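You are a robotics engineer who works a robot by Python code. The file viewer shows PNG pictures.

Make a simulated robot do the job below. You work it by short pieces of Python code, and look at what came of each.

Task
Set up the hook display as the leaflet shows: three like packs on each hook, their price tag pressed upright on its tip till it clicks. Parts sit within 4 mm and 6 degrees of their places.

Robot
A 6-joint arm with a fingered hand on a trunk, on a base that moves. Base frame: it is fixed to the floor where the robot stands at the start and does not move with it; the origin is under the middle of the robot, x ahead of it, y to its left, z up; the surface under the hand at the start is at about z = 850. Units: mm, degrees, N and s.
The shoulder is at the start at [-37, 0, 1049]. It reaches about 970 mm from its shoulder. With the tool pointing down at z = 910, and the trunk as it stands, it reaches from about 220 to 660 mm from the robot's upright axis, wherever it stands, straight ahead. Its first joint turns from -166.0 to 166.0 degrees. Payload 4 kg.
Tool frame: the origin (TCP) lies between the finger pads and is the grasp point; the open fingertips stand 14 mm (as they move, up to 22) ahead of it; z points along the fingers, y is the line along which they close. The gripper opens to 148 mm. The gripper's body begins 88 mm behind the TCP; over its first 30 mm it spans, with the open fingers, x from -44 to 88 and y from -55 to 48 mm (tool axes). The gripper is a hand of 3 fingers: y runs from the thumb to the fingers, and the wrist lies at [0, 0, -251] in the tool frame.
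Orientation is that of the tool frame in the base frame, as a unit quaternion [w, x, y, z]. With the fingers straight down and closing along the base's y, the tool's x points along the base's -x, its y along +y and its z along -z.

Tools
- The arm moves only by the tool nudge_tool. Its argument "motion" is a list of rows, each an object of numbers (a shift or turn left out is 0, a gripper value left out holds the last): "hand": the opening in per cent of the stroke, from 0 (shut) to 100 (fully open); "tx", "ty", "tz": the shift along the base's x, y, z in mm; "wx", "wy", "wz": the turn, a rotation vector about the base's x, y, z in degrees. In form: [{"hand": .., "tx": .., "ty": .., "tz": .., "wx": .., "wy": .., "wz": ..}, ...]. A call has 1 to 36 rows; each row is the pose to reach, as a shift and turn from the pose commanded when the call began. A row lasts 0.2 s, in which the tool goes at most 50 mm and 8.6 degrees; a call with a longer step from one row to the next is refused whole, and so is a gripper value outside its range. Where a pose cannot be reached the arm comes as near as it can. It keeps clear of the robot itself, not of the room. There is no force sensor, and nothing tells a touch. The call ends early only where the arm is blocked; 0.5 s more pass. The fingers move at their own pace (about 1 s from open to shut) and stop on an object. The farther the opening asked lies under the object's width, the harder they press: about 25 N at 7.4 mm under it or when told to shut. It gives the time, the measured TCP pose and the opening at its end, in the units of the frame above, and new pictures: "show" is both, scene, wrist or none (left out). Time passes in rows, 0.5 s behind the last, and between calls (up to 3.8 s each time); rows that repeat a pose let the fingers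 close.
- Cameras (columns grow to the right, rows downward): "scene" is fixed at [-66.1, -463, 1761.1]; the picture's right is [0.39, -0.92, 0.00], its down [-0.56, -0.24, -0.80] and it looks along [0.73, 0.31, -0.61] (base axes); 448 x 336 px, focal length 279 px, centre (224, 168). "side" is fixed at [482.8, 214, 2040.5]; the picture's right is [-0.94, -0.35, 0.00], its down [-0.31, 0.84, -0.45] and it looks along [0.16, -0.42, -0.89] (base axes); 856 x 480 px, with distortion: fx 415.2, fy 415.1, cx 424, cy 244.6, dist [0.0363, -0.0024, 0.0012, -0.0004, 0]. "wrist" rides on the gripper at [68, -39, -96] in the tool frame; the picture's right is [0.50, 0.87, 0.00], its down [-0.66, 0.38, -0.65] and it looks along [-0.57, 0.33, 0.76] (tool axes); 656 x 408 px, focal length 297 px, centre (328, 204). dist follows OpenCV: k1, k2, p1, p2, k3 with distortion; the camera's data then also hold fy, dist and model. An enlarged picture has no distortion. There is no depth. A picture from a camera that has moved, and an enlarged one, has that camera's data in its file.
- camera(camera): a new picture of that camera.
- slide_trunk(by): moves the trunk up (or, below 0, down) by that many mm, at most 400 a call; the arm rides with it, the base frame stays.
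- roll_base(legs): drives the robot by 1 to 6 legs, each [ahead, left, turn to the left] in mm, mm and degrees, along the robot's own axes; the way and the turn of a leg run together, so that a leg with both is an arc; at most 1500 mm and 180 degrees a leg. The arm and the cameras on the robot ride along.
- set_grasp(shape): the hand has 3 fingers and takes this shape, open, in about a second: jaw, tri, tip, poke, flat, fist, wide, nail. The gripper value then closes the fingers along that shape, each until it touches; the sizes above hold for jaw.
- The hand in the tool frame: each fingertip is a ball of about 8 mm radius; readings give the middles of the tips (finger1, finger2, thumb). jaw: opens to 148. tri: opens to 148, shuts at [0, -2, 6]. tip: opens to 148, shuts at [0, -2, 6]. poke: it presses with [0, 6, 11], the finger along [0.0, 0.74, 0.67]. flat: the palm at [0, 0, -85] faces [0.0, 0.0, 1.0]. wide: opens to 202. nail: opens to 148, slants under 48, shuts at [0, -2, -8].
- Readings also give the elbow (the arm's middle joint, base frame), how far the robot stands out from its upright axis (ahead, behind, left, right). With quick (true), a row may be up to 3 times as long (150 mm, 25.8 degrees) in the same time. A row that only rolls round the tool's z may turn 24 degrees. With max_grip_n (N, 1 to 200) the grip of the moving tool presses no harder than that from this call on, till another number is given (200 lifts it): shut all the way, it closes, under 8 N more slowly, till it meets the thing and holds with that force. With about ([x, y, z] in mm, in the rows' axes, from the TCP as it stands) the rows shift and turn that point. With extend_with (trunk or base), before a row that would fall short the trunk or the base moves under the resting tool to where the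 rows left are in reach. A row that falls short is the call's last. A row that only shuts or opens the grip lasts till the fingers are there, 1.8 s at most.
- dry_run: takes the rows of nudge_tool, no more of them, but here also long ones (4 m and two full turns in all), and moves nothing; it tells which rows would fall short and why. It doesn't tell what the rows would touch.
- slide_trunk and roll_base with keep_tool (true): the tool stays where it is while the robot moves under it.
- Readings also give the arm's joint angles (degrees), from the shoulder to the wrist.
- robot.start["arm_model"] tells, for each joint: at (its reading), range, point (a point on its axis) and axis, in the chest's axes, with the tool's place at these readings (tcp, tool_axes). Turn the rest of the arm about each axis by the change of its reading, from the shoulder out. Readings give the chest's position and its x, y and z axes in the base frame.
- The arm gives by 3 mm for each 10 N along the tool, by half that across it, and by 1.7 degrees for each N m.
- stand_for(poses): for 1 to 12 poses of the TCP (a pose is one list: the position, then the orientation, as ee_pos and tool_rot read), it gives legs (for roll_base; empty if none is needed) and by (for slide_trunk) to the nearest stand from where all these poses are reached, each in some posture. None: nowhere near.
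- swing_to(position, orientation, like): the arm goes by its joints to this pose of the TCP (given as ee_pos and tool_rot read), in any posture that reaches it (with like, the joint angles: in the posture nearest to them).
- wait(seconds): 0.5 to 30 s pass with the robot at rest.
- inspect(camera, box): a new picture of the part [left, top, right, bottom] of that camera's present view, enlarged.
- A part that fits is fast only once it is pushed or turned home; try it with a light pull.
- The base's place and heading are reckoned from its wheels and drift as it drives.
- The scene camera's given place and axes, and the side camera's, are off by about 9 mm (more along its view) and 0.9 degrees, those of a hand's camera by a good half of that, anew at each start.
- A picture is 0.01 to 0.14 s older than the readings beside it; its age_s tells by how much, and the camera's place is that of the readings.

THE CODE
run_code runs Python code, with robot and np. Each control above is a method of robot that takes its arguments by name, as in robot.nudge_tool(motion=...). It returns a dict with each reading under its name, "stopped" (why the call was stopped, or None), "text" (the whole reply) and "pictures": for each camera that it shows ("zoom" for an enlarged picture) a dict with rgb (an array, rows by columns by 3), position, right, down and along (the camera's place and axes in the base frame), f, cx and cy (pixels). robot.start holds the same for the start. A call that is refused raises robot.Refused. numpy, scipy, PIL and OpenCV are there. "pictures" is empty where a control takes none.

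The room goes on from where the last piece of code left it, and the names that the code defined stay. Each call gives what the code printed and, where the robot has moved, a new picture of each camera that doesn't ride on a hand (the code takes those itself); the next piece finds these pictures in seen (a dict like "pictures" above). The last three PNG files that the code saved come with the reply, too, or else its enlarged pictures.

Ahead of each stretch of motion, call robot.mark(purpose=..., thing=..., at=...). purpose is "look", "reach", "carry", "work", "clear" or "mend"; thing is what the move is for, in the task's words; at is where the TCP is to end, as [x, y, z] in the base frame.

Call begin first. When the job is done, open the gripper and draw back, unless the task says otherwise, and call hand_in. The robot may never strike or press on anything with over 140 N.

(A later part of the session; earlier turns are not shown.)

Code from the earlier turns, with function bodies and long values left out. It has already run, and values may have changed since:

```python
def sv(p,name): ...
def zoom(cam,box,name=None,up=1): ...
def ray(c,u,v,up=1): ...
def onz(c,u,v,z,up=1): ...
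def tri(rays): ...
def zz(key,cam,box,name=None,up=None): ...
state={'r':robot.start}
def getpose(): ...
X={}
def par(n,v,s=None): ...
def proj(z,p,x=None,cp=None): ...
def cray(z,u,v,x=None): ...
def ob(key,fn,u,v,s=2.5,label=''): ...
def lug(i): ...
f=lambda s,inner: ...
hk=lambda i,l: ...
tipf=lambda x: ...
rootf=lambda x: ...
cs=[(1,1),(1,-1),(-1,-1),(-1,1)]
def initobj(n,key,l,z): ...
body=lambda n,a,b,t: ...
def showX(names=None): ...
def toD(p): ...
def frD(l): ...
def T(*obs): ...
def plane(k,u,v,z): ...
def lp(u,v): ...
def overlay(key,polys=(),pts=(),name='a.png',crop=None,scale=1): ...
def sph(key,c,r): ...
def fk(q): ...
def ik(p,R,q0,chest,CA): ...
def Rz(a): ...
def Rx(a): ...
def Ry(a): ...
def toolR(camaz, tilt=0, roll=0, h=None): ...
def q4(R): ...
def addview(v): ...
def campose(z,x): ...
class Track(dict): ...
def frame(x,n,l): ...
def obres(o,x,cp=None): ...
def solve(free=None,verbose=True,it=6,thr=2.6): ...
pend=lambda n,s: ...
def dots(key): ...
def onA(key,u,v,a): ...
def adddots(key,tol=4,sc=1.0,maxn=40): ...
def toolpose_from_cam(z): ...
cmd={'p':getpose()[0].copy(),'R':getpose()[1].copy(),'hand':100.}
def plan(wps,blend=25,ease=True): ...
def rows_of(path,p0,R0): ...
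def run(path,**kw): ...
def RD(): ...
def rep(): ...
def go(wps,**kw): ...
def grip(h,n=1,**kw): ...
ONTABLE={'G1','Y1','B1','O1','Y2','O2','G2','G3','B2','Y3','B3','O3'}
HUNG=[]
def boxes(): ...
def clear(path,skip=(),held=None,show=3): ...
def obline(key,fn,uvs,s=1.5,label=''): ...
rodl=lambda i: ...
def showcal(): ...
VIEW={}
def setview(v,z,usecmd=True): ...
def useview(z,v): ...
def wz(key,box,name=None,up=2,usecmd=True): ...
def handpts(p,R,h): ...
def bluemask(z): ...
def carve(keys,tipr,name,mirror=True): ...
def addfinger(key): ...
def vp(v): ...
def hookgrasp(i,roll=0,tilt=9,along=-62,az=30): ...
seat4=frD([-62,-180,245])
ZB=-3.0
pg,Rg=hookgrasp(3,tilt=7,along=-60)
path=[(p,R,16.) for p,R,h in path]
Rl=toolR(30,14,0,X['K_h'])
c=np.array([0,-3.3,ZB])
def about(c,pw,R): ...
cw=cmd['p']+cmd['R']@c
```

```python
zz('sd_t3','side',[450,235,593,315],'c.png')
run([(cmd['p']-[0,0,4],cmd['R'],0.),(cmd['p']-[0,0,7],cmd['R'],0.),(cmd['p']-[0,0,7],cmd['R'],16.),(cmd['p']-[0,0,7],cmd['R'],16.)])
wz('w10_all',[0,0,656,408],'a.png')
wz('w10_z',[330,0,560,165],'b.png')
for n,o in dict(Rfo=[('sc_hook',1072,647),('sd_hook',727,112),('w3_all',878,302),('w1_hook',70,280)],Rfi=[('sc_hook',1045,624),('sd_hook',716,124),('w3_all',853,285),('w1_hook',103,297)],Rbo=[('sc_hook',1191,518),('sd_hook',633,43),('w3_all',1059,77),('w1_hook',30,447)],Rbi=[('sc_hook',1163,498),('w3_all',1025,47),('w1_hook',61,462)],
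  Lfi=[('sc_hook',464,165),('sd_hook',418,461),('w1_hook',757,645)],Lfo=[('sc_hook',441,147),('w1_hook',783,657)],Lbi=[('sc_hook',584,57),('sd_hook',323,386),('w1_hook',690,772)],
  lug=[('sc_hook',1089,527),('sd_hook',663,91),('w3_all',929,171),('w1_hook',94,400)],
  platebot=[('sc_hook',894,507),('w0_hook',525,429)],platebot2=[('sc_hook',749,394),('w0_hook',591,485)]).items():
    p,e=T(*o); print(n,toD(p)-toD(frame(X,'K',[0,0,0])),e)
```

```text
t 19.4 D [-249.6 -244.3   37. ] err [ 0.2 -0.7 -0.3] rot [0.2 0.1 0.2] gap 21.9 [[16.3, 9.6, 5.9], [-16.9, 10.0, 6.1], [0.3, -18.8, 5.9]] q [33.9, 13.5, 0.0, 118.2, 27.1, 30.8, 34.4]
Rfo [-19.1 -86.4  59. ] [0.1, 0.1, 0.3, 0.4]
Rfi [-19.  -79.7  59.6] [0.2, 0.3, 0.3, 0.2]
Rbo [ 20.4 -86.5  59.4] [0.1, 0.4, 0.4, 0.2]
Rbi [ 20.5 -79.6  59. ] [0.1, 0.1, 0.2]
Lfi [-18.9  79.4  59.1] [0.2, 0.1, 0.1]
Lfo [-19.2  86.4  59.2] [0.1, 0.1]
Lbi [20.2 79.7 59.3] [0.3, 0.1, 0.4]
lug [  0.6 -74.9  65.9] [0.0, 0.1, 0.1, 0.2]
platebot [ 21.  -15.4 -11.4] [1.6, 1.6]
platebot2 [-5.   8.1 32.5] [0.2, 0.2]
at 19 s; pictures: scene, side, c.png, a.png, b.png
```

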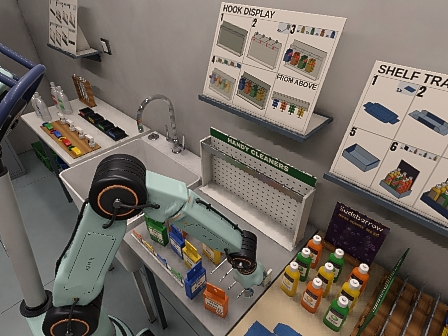

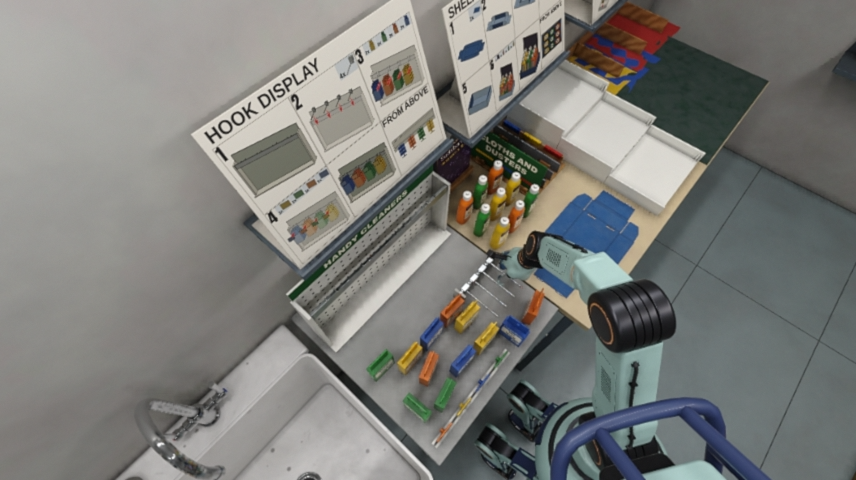

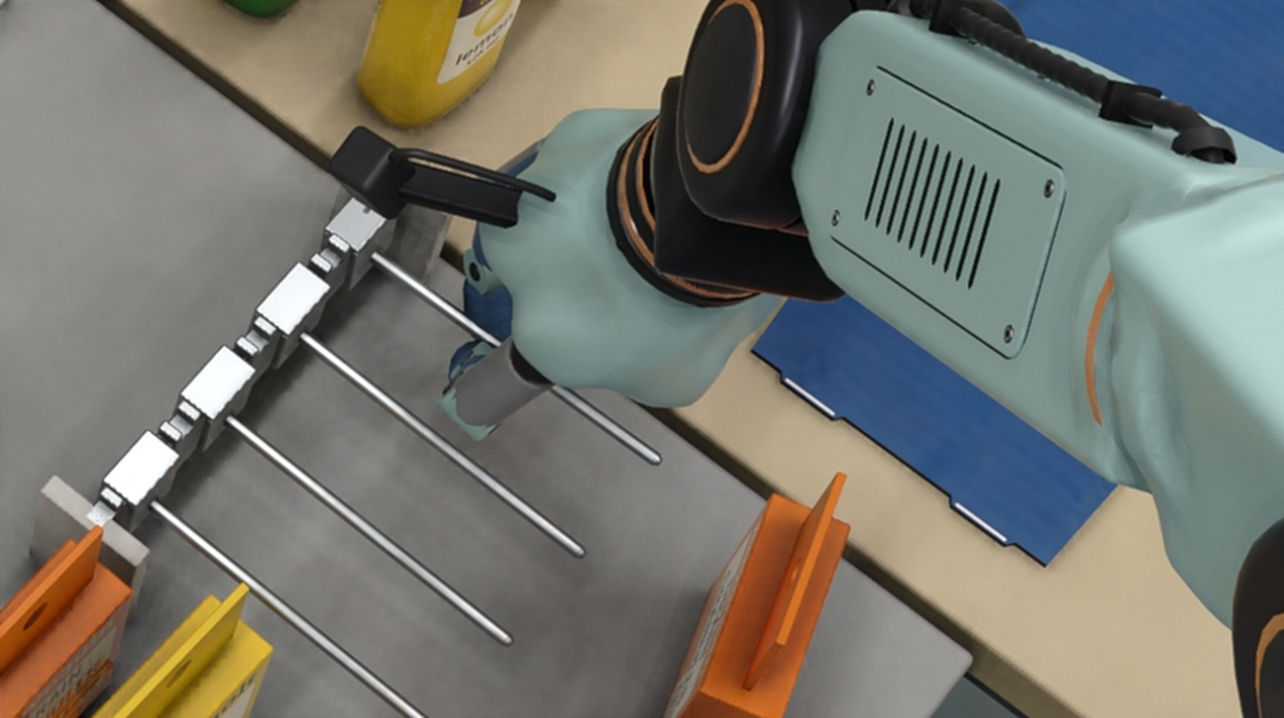

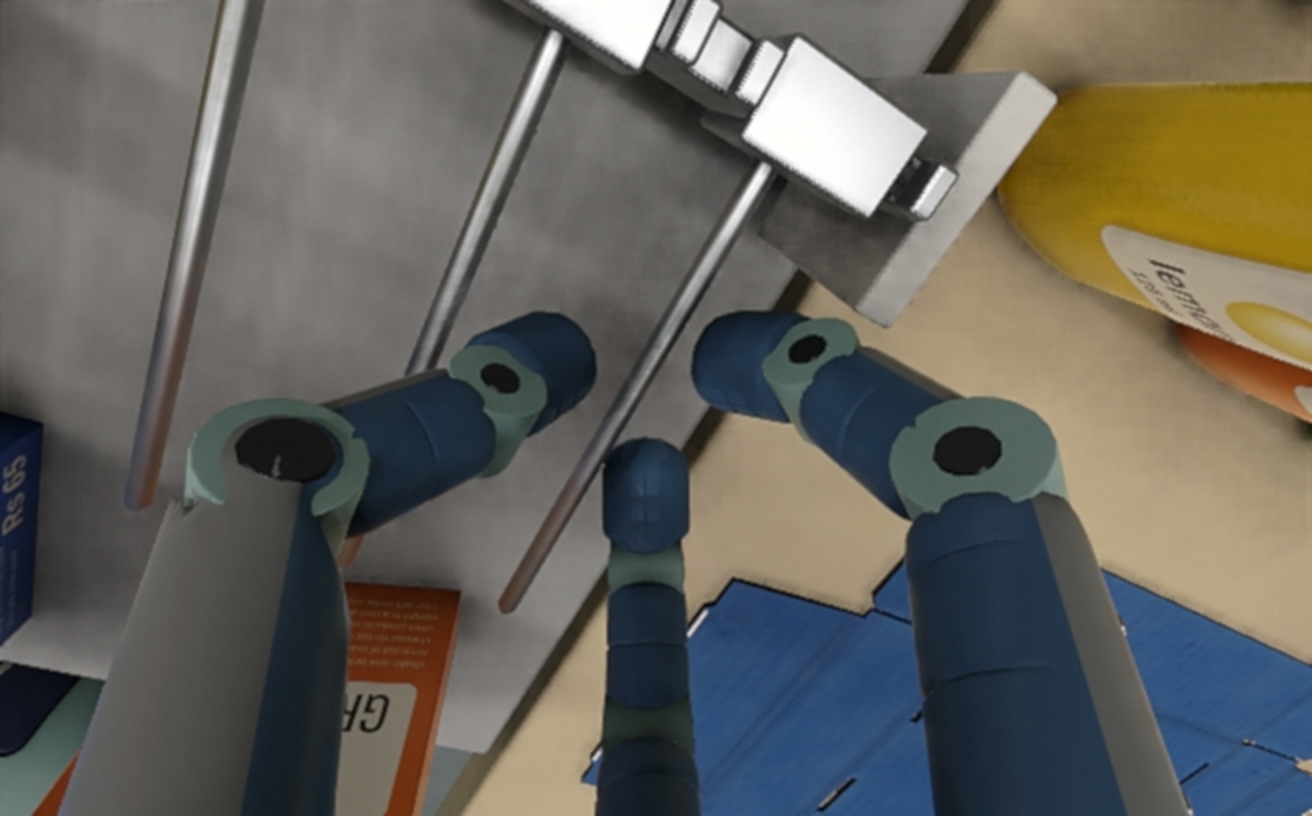

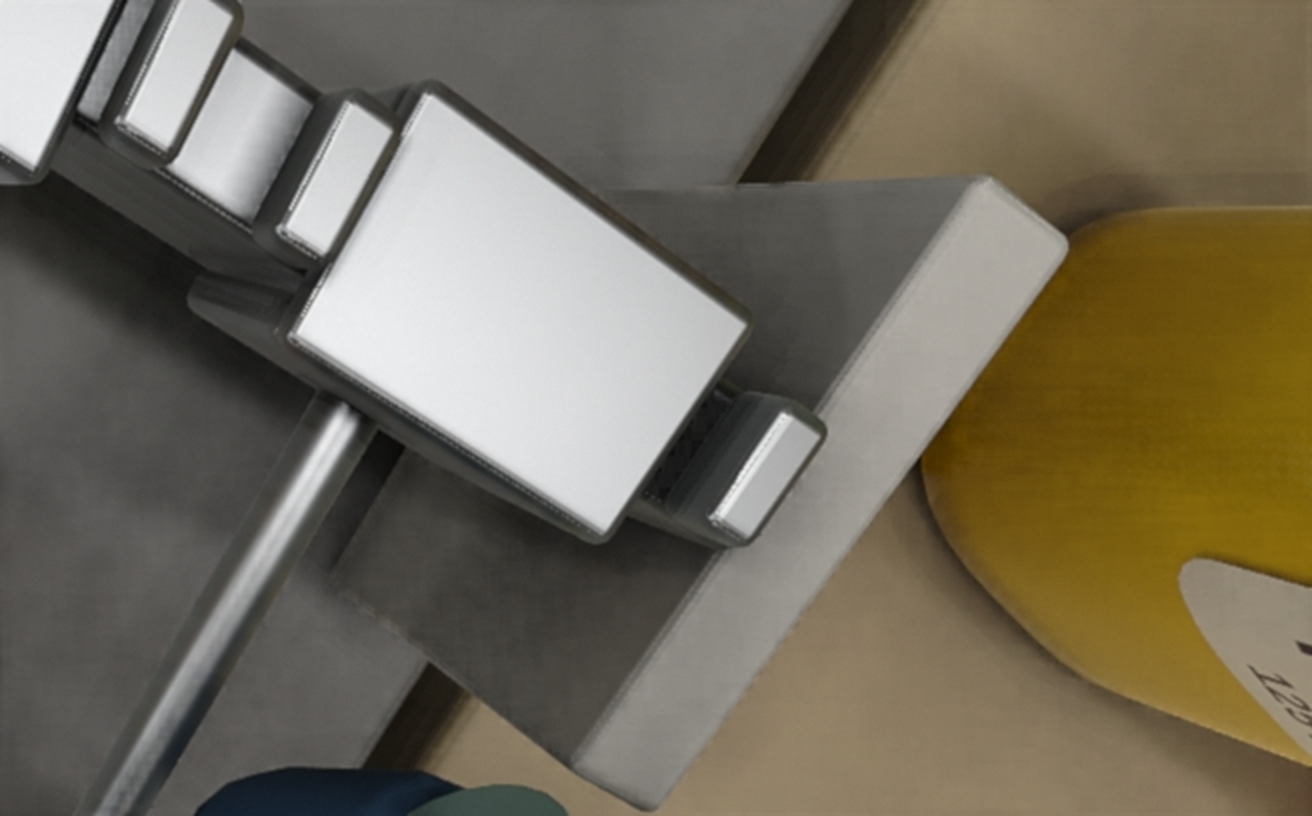

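```python
zz('sd_bot','side',[440,185,583,265],'a.png')
zz('sc_bot','scene',[262,245,337,301],'b.png')
r=state['r']; CH=np.array(r['chest position']); CA=np.array(r['chest axes']).T
for az in (0,120,240):
    print(az,[ik(frD(l),toolR(az,25),[0,10,0,90,0,60,0],CH,CA)[0][4:] for l in ([-195,-240,62],[-195,-120,62],[-5,-180,262],[-5,180,262])])
```

```text
0 [array([45.2, 26.3, 50. ]), array([36.1, 16.4, 71.3]), array([12. , 60.7, 99. ]), array([-13.9,  62.6, 144.4])]
120 [array([ 45.2,  26.3, -70. ]), array([ 36.1,  16.4, -48.7]), array([ 12. ,  60.7, -21. ]), array([-13.9,  62.6,  24.4])]
240 [array([  45.2,   26.3, -190. ]), array([  36.1,   16.4, -168.8]), array([  12. ,   60.7, -141. ]), array([-13.9,  62.6, -95.6])]
at 19 s; pictures: a.png, b.png
```

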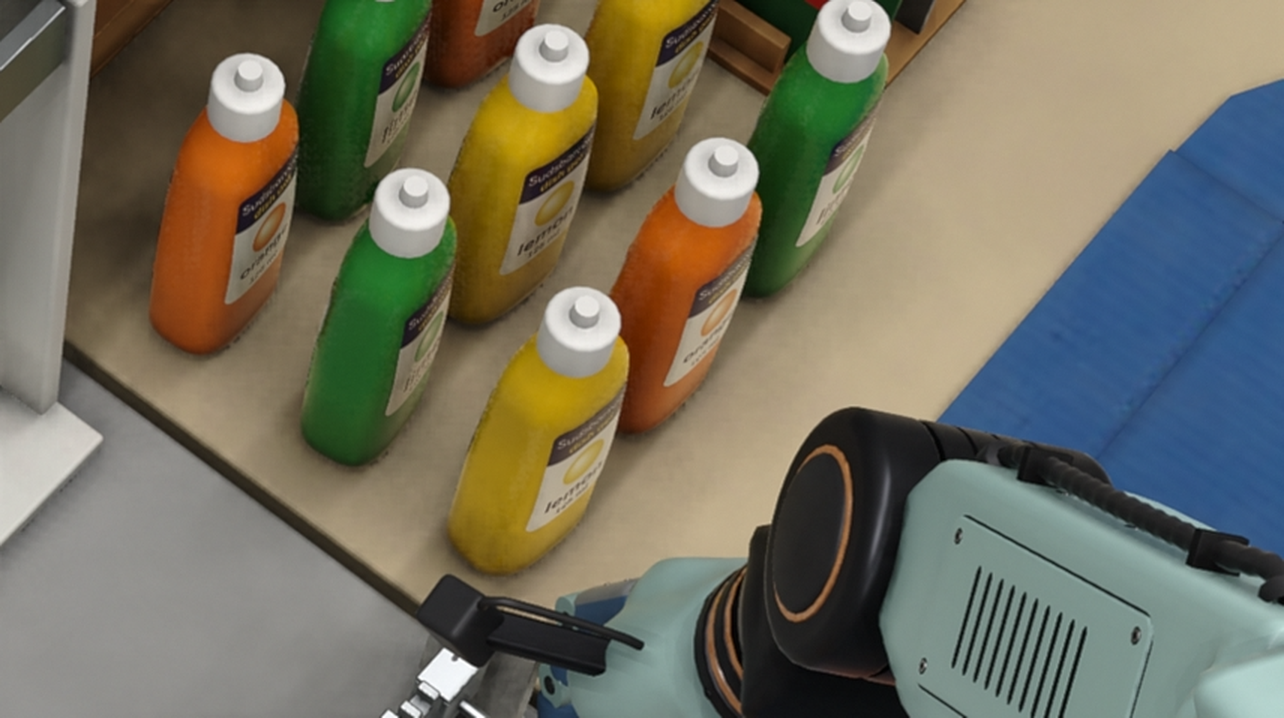

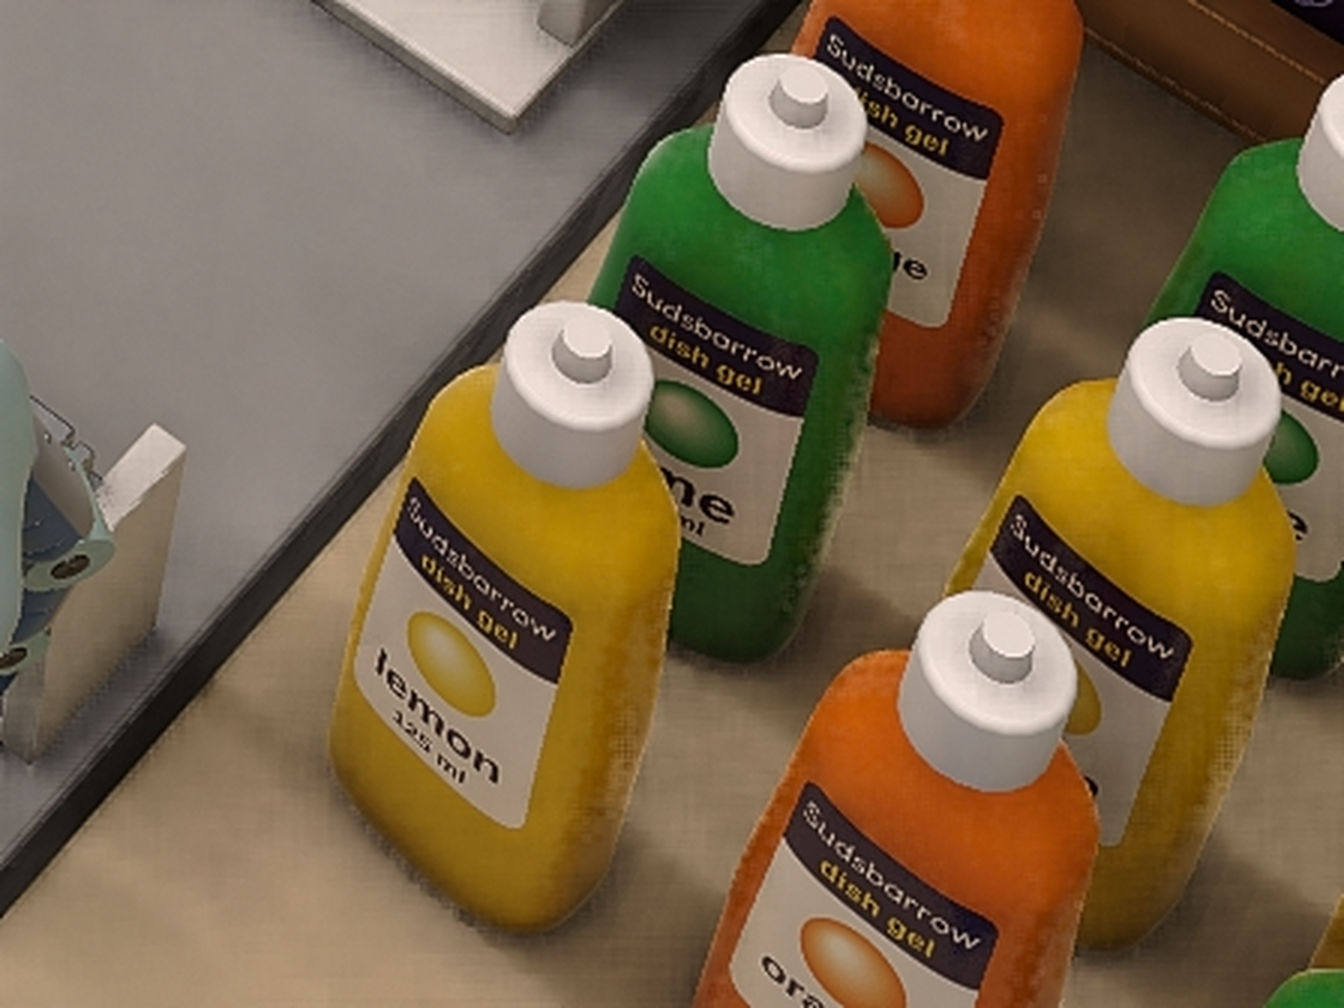

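```python
BOT=[]
for o in [[('sd_bot',586,308),('sc_bot',585,340)],[('sd_bot',414,189),('sc_bot',802,86)]]:
    p,e=T(*o); print(toD(p),e); BOT.append(toD(p))
KD=toD(frame(X,'K',[0,0,0])); print(KD)
def boxes():
    B=[]
    for n in ONTABLE:
        B.append((n,frame(X,n,[0,0,45]),X[n+'_h'],[12.5,35.5,45])); B.append((n+'h',frame(X,n,[0,0,112]),X[n+'_h'],[2,29,22.3]))
    D=lambda n,c,hs:B.append((n,frD(c),X['D_h'],hs))
    D('shelf',[60,0,467],[91,222,18]);D('leaf',[90,0,600],[100,212,120]);D('board',[56,0,154],[4,250,154]);D('sideL',[25,250,132],[33,4,132]);D('sideR',[25,-250,132],[33,4,132]);D('bar',[0,0,244.5],[4,246,15])
    D('table',[-150,0,-20],[281,400,20]);D('postR',KD+[0.6,-83,30],[20,3.5,29.5]);D('postL',KD+[0.6,83,30],[20,3.5,29.5])
    for b in BOT: D('bottle',[b[0],b[1],(b[2]-24)/2],[16,25,(b[2]-24)/2]); D('cap',[b[0],b[1],b[2]-14],[12,12,14])
    for n,a,b in HUNG: D(n+'H',[a,b,163],[12.5,35.5,45]); D(n+'Hh',[a,b,230],[2,29,22.3])
    return B
def handpts(p,R,h):
    r=8+0.74*max(h,3); L=[]
    for az in (30,150,270):
        e=np.array([np.cos(np.radians(az)),np.sin(np.radians(az)),0]); f_=(r-24.5)/57.5
        nodes=[(r+1.5,-1.5,9.5),(r+4+2*(1-f_),-10,10.5),(37+43*f_,-25,10.5),(56+12*f_,-52,11.5),(42,-105,12)]
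        for a,b in zip(nodes[:-1],nodes[1:]):
            for s in np.linspace(0,1,4): v=np.array(a)*(1-s)+np.array(b)*s; L.append(np.r_[e*v[0]+[0,0,v[1]],v[2]])
    L+=[[0,0,-135,54],[0,0,-185,40],[0,0,-215,44],[0,0,-251,50],[72,-42,-101,19]]
    L=np.array(L,float); return p+L[:,:3]@R.T, L[:,3]
TILT=24
def sadgrasp(top,h,roll=0,tilt=TILT,depth=7.5,off=0.):
    # top: centre of the saddle's top face; front finger's ball 'depth' under the top
    R=toolR(0,tilt,roll,h); Rh=Rz(h); ea=Rh@Ry(-tilt)@Rx(roll)@[1,0,0.]
    front=top+Rh@[-6.9-9.5,0,-depth]; r=17.0+off
    return front+ea*(r+1.5)+R[:,2]*1.5,R
for i,ro in [(3,0),(3,-8),(2,0),(1,0),(0,0),(0,8)]:
    p_,R_=sadgrasp(frame(X,'K',[0,(1.5-i)*40,X['sd_z']]),X['K_h'],ro); print(i,ro,toD(p_)-KD,end=' ')
    clear([(p_+[0,0,s],R_,h) for s,h in ((0,12),(0,22),(15,22),(30,22),(50,22),(80,22))],show=4)
for b in (180,-180):
    p_,R_=sadgrasp(frD([0,b,262.5]),X['D_h']); clear([(p_+[0,0,s],R_,h) for s,h in ((0,12),(0,22),(15,12),(30,12))],show=4)
```

```text
[-159.7 -330.   147.7] [0.1, 0.1]
[ -89.5 -329.7  147.6] [0.1, 0.1]
[-190.6 -180.1    0. ]
3 0 [  1.2 -60.   61.1] rows 6 clear [('postR', (-1.9, 0, 0)), ('bottle', (7.3, 1, 11)), ('cap', (20.7, 1, 11)), ('table', (42.5, 1, 16))]
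3 -8 [  1.2 -60.2  61.1] rows 6 clear [('postR', (-0.0, 0, 0)), ('bottle', (15.2, 1, 11)), ('cap', (28.6, 1, 11)), ('table', (42.5, 1, 16))]
2 0 [  1.1 -20.   61.1] rows 6 clear [('postR', (26.8, 1, 3)), ('table', (42.5, 1, 16)), ('bottle', (45.7, 1, 11)), ('cap', (59.2, 2, 11))]
1 0 [ 1.1 20.  61.1] rows 6 clear [('postL', (26.8, 1, 35)), ('O1h', (34.0, 1, 43)), ('O1', (35.0, 1, 42)), ('Y2h', (37.0, 1, 48))]
0 0 [ 1.  60.  61.1] rows 6 clear [('postL', (-1.9, 0, 32)), ('O1h', (-0.9, 1, 45)), ('O1', (4.9, 1, 41)), ('Y2h', (7.7, 0, 48))]
0 8 [ 1.  60.2 61.1] rows 6 clear [('postL', (-0.0, 0, 32)), ('O1h', (6.4, 1, 45)), ('O1', (7.6, 1, 39)), ('Y2h', (19.3, 1, 48))]
rows 4 clear [('shelf', (-12.6, 3, 48)), ('bar', (-1.2, 0, 32)), ('leaf', (24.8, 3, 48)), ('board', (30.2, 1, 32))]
rows 4 clear [('shelf', (-12.6, 3, 48)), ('bar', (-1.2, 0, 32)), ('leaf', (24.8, 3, 48)), ('board', (30.2, 1, 32))]
at 19 s; pictures: none, as the robot has not moved
```

```python
TILT=26
def sadgrasp(top,h,az=120,roll=0,tilt=TILT,depth=7.8):
    R=toolR(az,tilt,roll,h); Rh=Rz(h); ea=Rh@Ry(-tilt)@Rx(roll)@[1,0,0.]
    front=top+Rh@[-6.9-9.5,0,-depth]
    return front+ea*28.1+R[:,2]*1.8,R
pg,Rg=sadgrasp(frame(X,'K',[0,-60,X['sd_z']]),X['K_h']); print(toD(pg)-KD)
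p_=cmd['p']
path=plan([dict(p=p_+[0,0,35],v=25),dict(p=pg+RD()@[-12,3,45],R=toolR(110,24),hand=28),dict(p=pg+RD()@[-2,0,18],R=Rg,v=20),dict(p=pg,v=8)],blend=15)
m=clear(path,show=5)
print(robot.dry_run(motion=rows_of(path,cmd['p'],cmd['R']))['text'][:60])
if m>-1:
    robot.mark(purpose='reach',thing='hook',at=list(map(float,pg)))
    run(path)
    wz('w11_all',[0,0,656,408],'a.png'); wz('w11_z',[250,120,410,250],'b.png')
```

```text
[  9.7 -60.   65.3]
rows 16 clear [('bottle', (4.3, 15, 27)), ('postR', (4.4, 15, 16)), ('cap', (17.8, 15, 27)), ('table', (37.1, 0, 16)), ('O3h', (38.5, 0, 48))]
every row is in reach
fingertips at the last pose, as now be
t 22.9 D [-180.8 -239.8   64.9] err [ 0.1  0.3 -0.5] rot [-0.   0.4  0. ] gap 39.7 [[25.5, 14.1, 5.9], [-25.5, 14.0, 5.4], [0.0, -28.1, 6.0]] q [31.8, 13.8, 0.0, 115.1, 44.5, 26.3, -68.3]
at 23 s; pictures: scene, side, a.png, b.png
```

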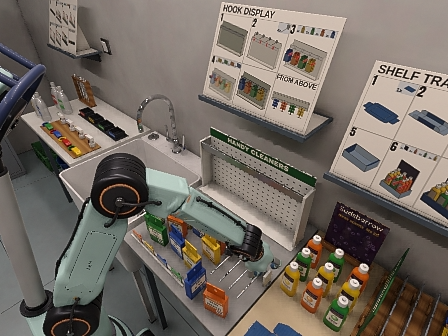

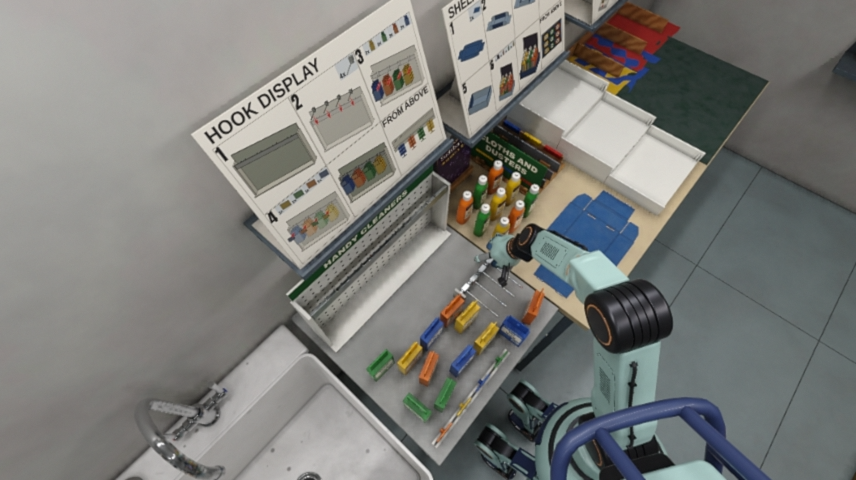

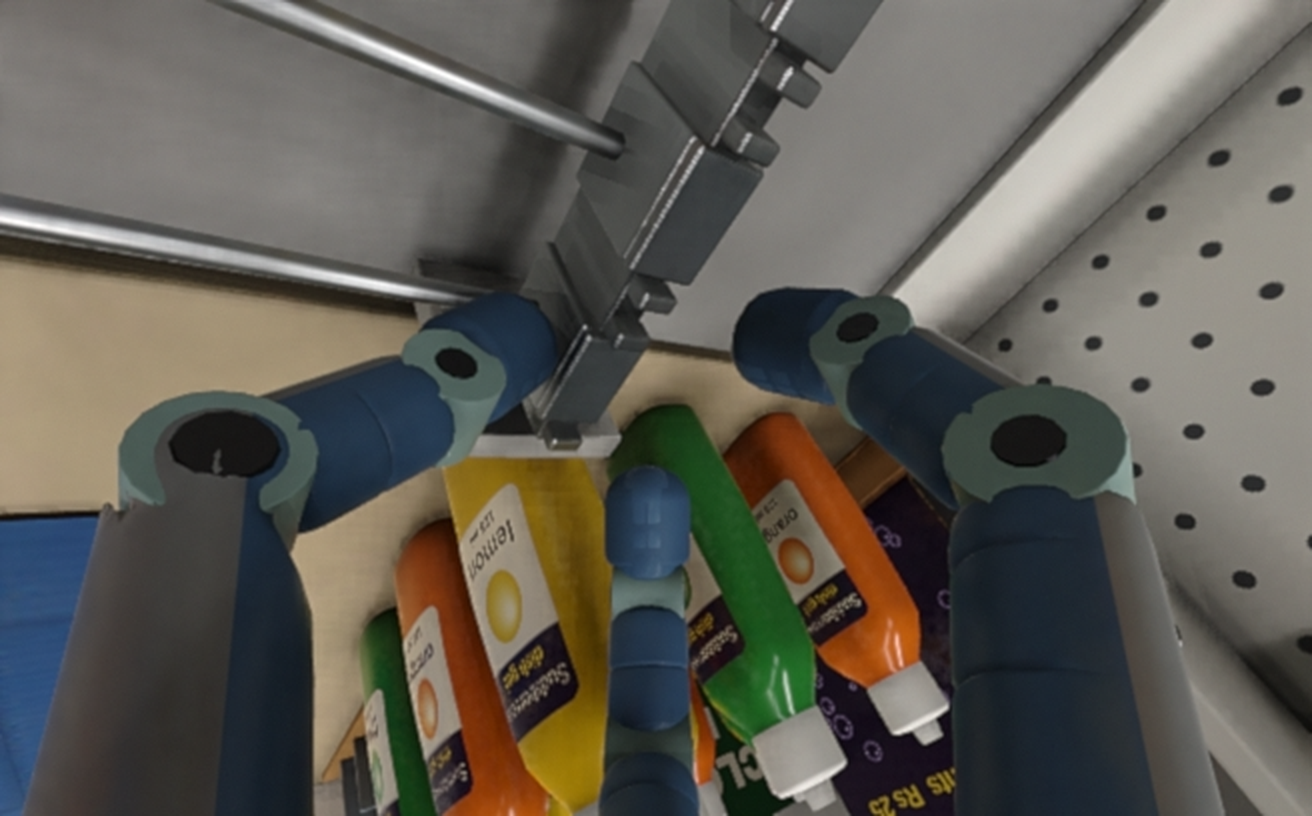

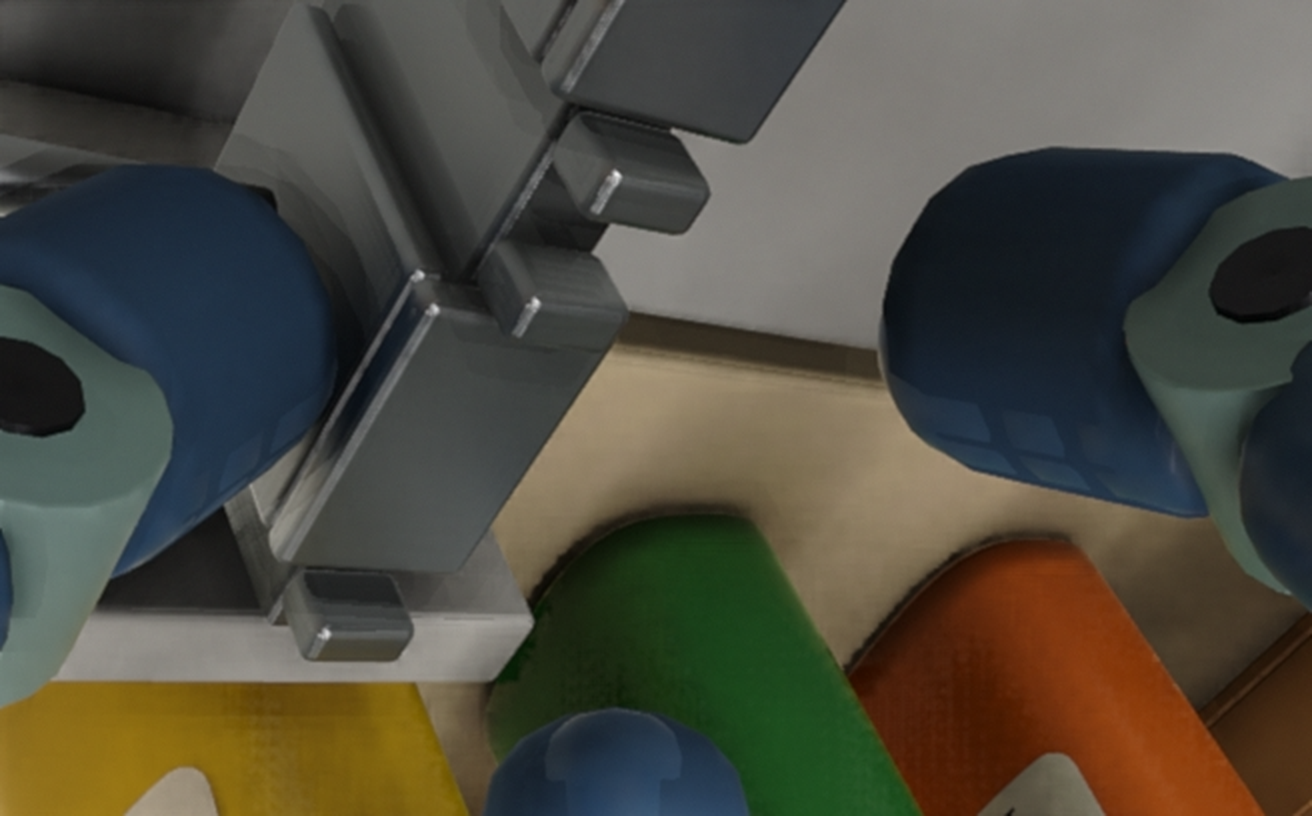

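```python
for (a,b),uv in zip(cs,[(764,170),(689,285),(631,270),(707,146)]): ob('w11_all',hk(2,lambda x,a=a,b=b:[a*x['sd_d'],b*x['sd_w'],x['sd_z']]),*uv,s=2,label='sad2')
ob('w11_all',hk(1,lambda x:[x['sd_d'],-x['sd_w'],x['sd_z']]),832,73,s=2,label='sad1'); ob('w11_all',hk(2,rootf),619,145,s=2,label='root2'); obline('w11_all',rodl(2),[(300,20)],s=2)
print(adddots('w11_all',5))
solve(); showcal()
pg2,Rg2=sadgrasp(frame(X,'K',[0,-60,X['sd_z']]),X['K_h']); print(RD().T@(pg2-vp('w11')[0]), RD().T@(pg2-cmd['p']))
pv,Rv=vp('w11'); c=pv+Rv@[0,-30.1,-1.8]
def sadpoly(fn): return [np.array([fn([a*6.9,b*11.5,0]) for a,b in cs+cs[:1]]),np.array([fn([-6.9,b*11.5,z]) for b,z in [(1,0),(1,-30),(-1,-30),(-1,0)]]),np.array([fn([-6.9,0,-21]),fn([-120.6,0,-21])])]
overlay('w11_z',[sph('w11_z',pv+Rv@[np.cos(t)*30.6,np.sin(t)*30.6,-1.8],9.5) for t in np.radians([30,150,270])]+sadpoly(lambda l:frame(X,'K',np.array(l)+[0,-60,X['sd_z']])),[],'a.png')
```

```text
13
rms 0.55
  sd_packs O3 2 max px 11.1
  sc_packs bodyG3 2 max px 7.5
  sd_tag Tg 2 max px 7.0
  w2_all linerod0 1 max px 5.4
wrist_t0=2.14(0.4), wrist_r0=0.33(0.1), wrist_t1=-3.09(1.2), wrist_r1=0.08(0.1), wrist_t2=0.16(1.2), wrist_r2=0.69(0.2), zt=855.15(1.7), D_x=748.74(0.6), D_y=-199.80(1.1), D_h=-20.20(0.2), K_x=507.74(0.5), K_y=-303.03(0.5), K_h=-20.12(0.2), bo_x=-1.66(1.1), bo_y=0.42(1.1), bo_h=0.13(0.1), lugz=265.71(0.5), sd_z=62.21(0.5), root_z=41.25(0.5), tip_z=38.80(0.4), tip_a=-120.59(0.2)
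[-0.1 -0.9 -3.4] [ 0.1 -0.3 -3.1]
at 23 s; pictures: a.png
```

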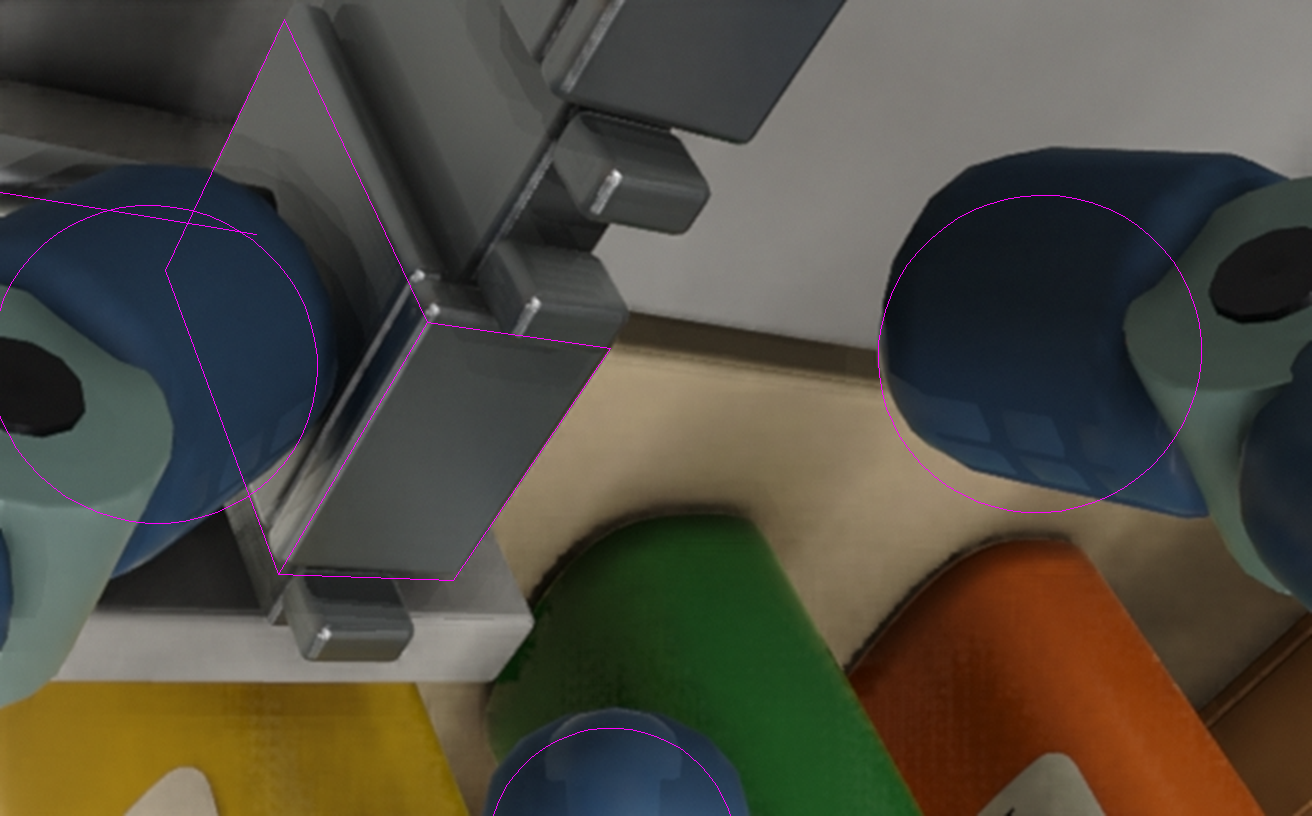

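```python
ZB=1.2
def sadgrasp(top,h,az=120,roll=0,tilt=TILT,depth=7.8):
    R=toolR(az,tilt,roll,h); Rh=Rz(h); ea=Rh@Ry(-tilt)@Rx(roll)@[1,0,0.]
    front=top+Rh@[-6.9-9.5,0,-depth]
    return front+ea*28.1-R[:,2]*ZB,R
print(RD().T@(sadgrasp(frame(X,'K',[0,-60,X['sd_z']]),X['K_h'])[0]-cmd['p']))
r=grip(0,max_grip_n=8)
wz('w12_z',[250,120,410,250],'a.png'); wz('w12_all',[0,0,656,408])
if r['finger_gap']>4:
    robot.mark(purpose='carry',thing='hook',at=list(map(float,frD([9,-180,266]))))
    go([dict(p=cmd['p']+[0,0,6],v=4)],ease=False)
    wz('w13_z',[250,120,410,250],'b.png')
```

```text
[-1.2 -0.3 -0.4]
t 25.4 D [-182.2 -239.1   69.3] err [-1.2  0.7  1.1] rot [-0.   0.4  0. ] gap 14.4 [[3.4, 0.2, 4.9], [-6.9, 0.8, 5.7], [-0.2, -24.0, 5.9]] q [31.9, 13.6, 0.0, 115.2, 44.4, 26.4, -68.2]
t 26.3 D [-181.6 -240.1   73. ] err [-0.7 -0.3 -1.2] rot [-0.   0.4  0. ] gap 14.9 [[3.8, -0.6, 6.2], [-6.9, 0.8, 5.7], [-0.2, -24.0, 5.9]] q [32.0, 13.3, 0.0, 114.9, 43.3, 26.9, -67.1]
at 26 s; pictures: scene, side, a.png, b.png
```

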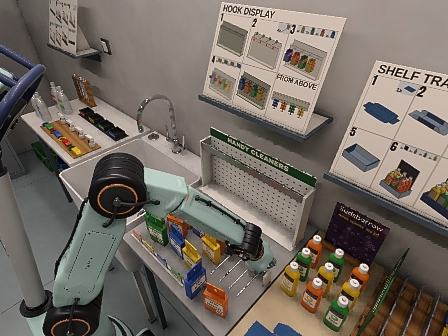

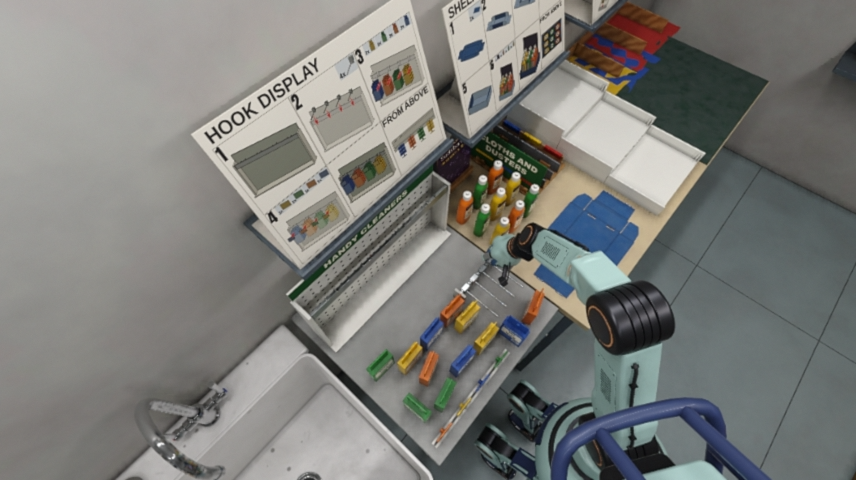

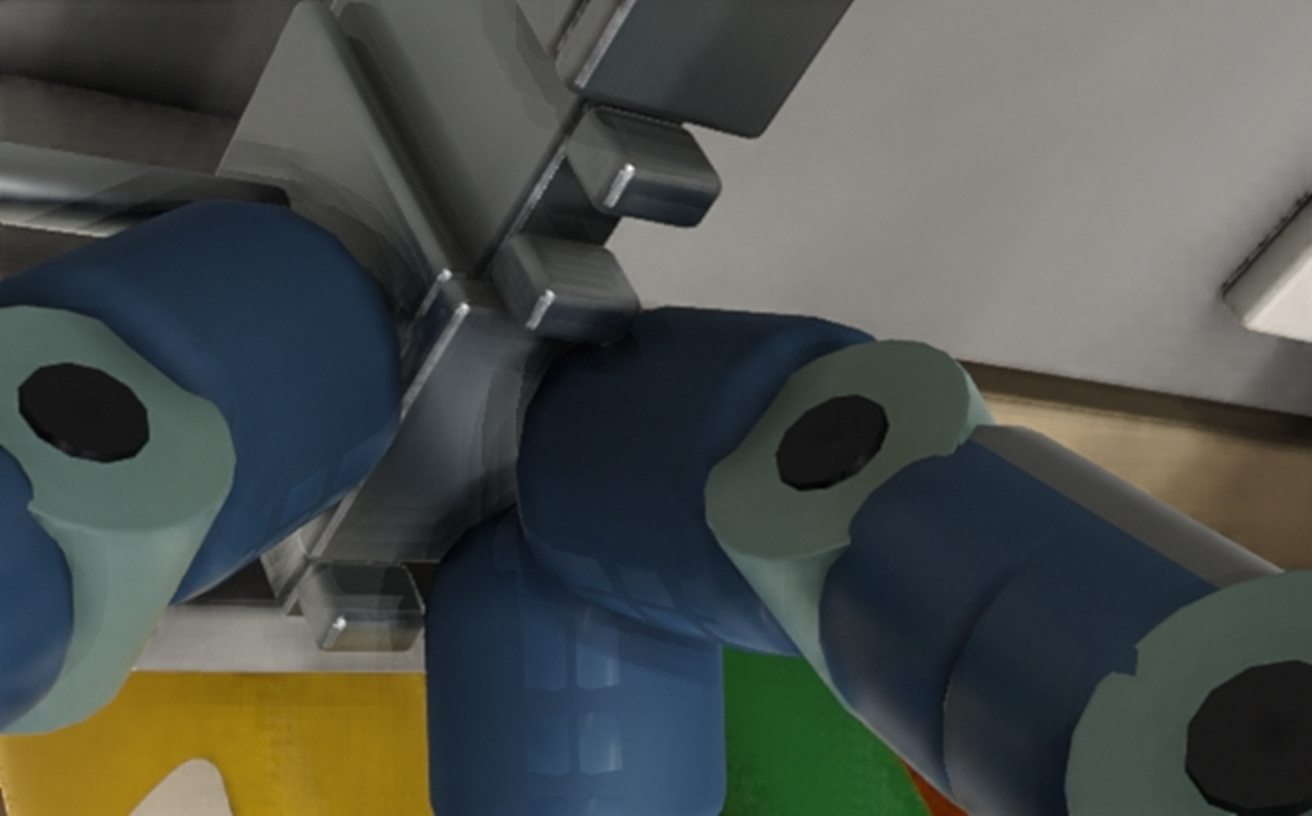

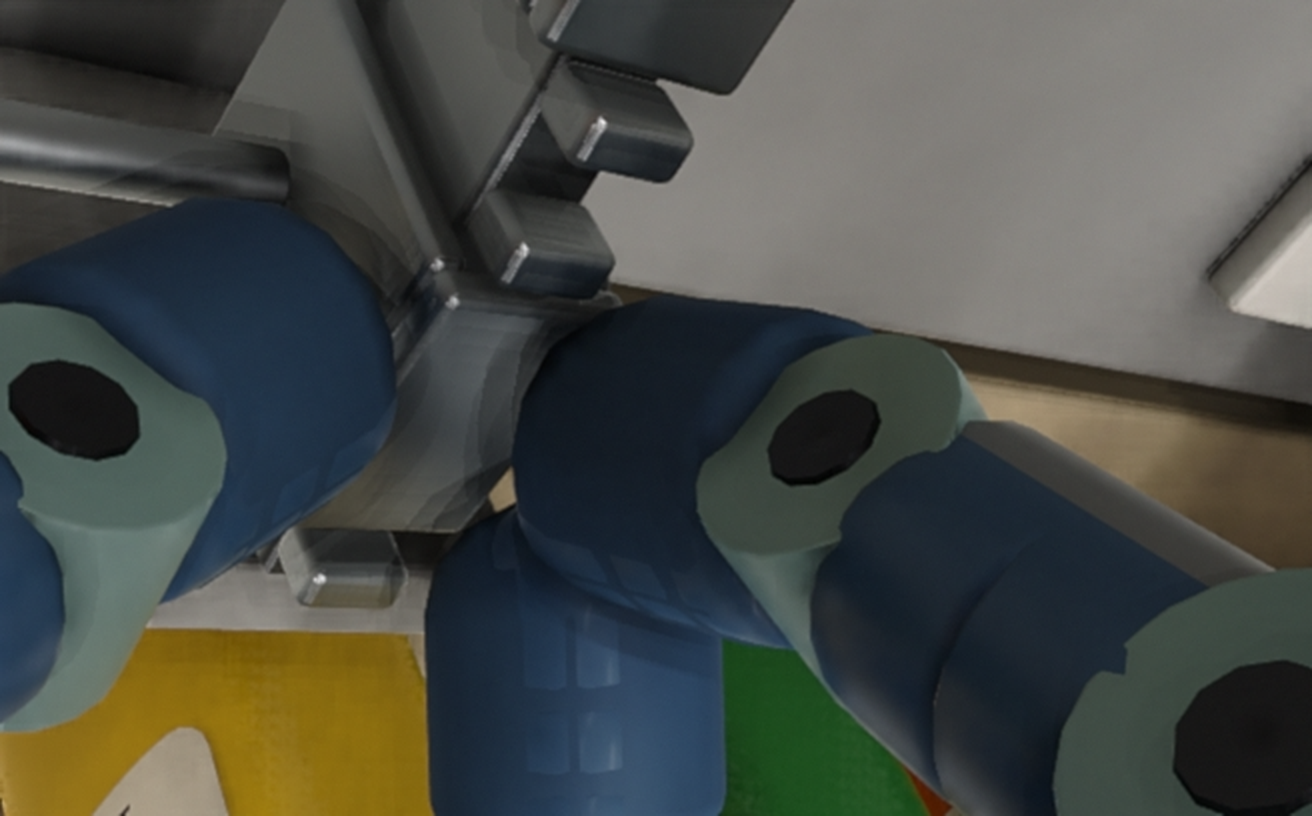

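```python
for v in ('w12','w13'):
    pv,Rv=vp(v); top=frame(X,'K',[0,-60,X['sd_z']])
    for t,az in zip(VIEW[v]['tips'],(30,150,270)):
        c=t+2*np.array([np.cos(np.radians(az)),np.sin(np.radians(az)),0])+[0,0,ZB-6]
        print(v,az,Rz(X['K_h']).T@(pv+Rv@c-top))
wz('w13_all',[0,0,656,408],'a.png')
zz('sc_t4','scene',[222,235,297,291],'b.png')
zz('sd_t4','side',[440,235,583,315],'c.png')
```

```text
w12 30 [9.7 5.9 7.2]
w12 150 [10.6 -7.8  6.7]
w12 270 [-14.4   0.6  -5.6]
w13 30 [10.2  5.8 10.6]
w13 150 [11.2 -8.4 11.6]
w13 270 [-13.7   0.   -0.6]
at 26 s; pictures: a.png, b.png, c.png
```

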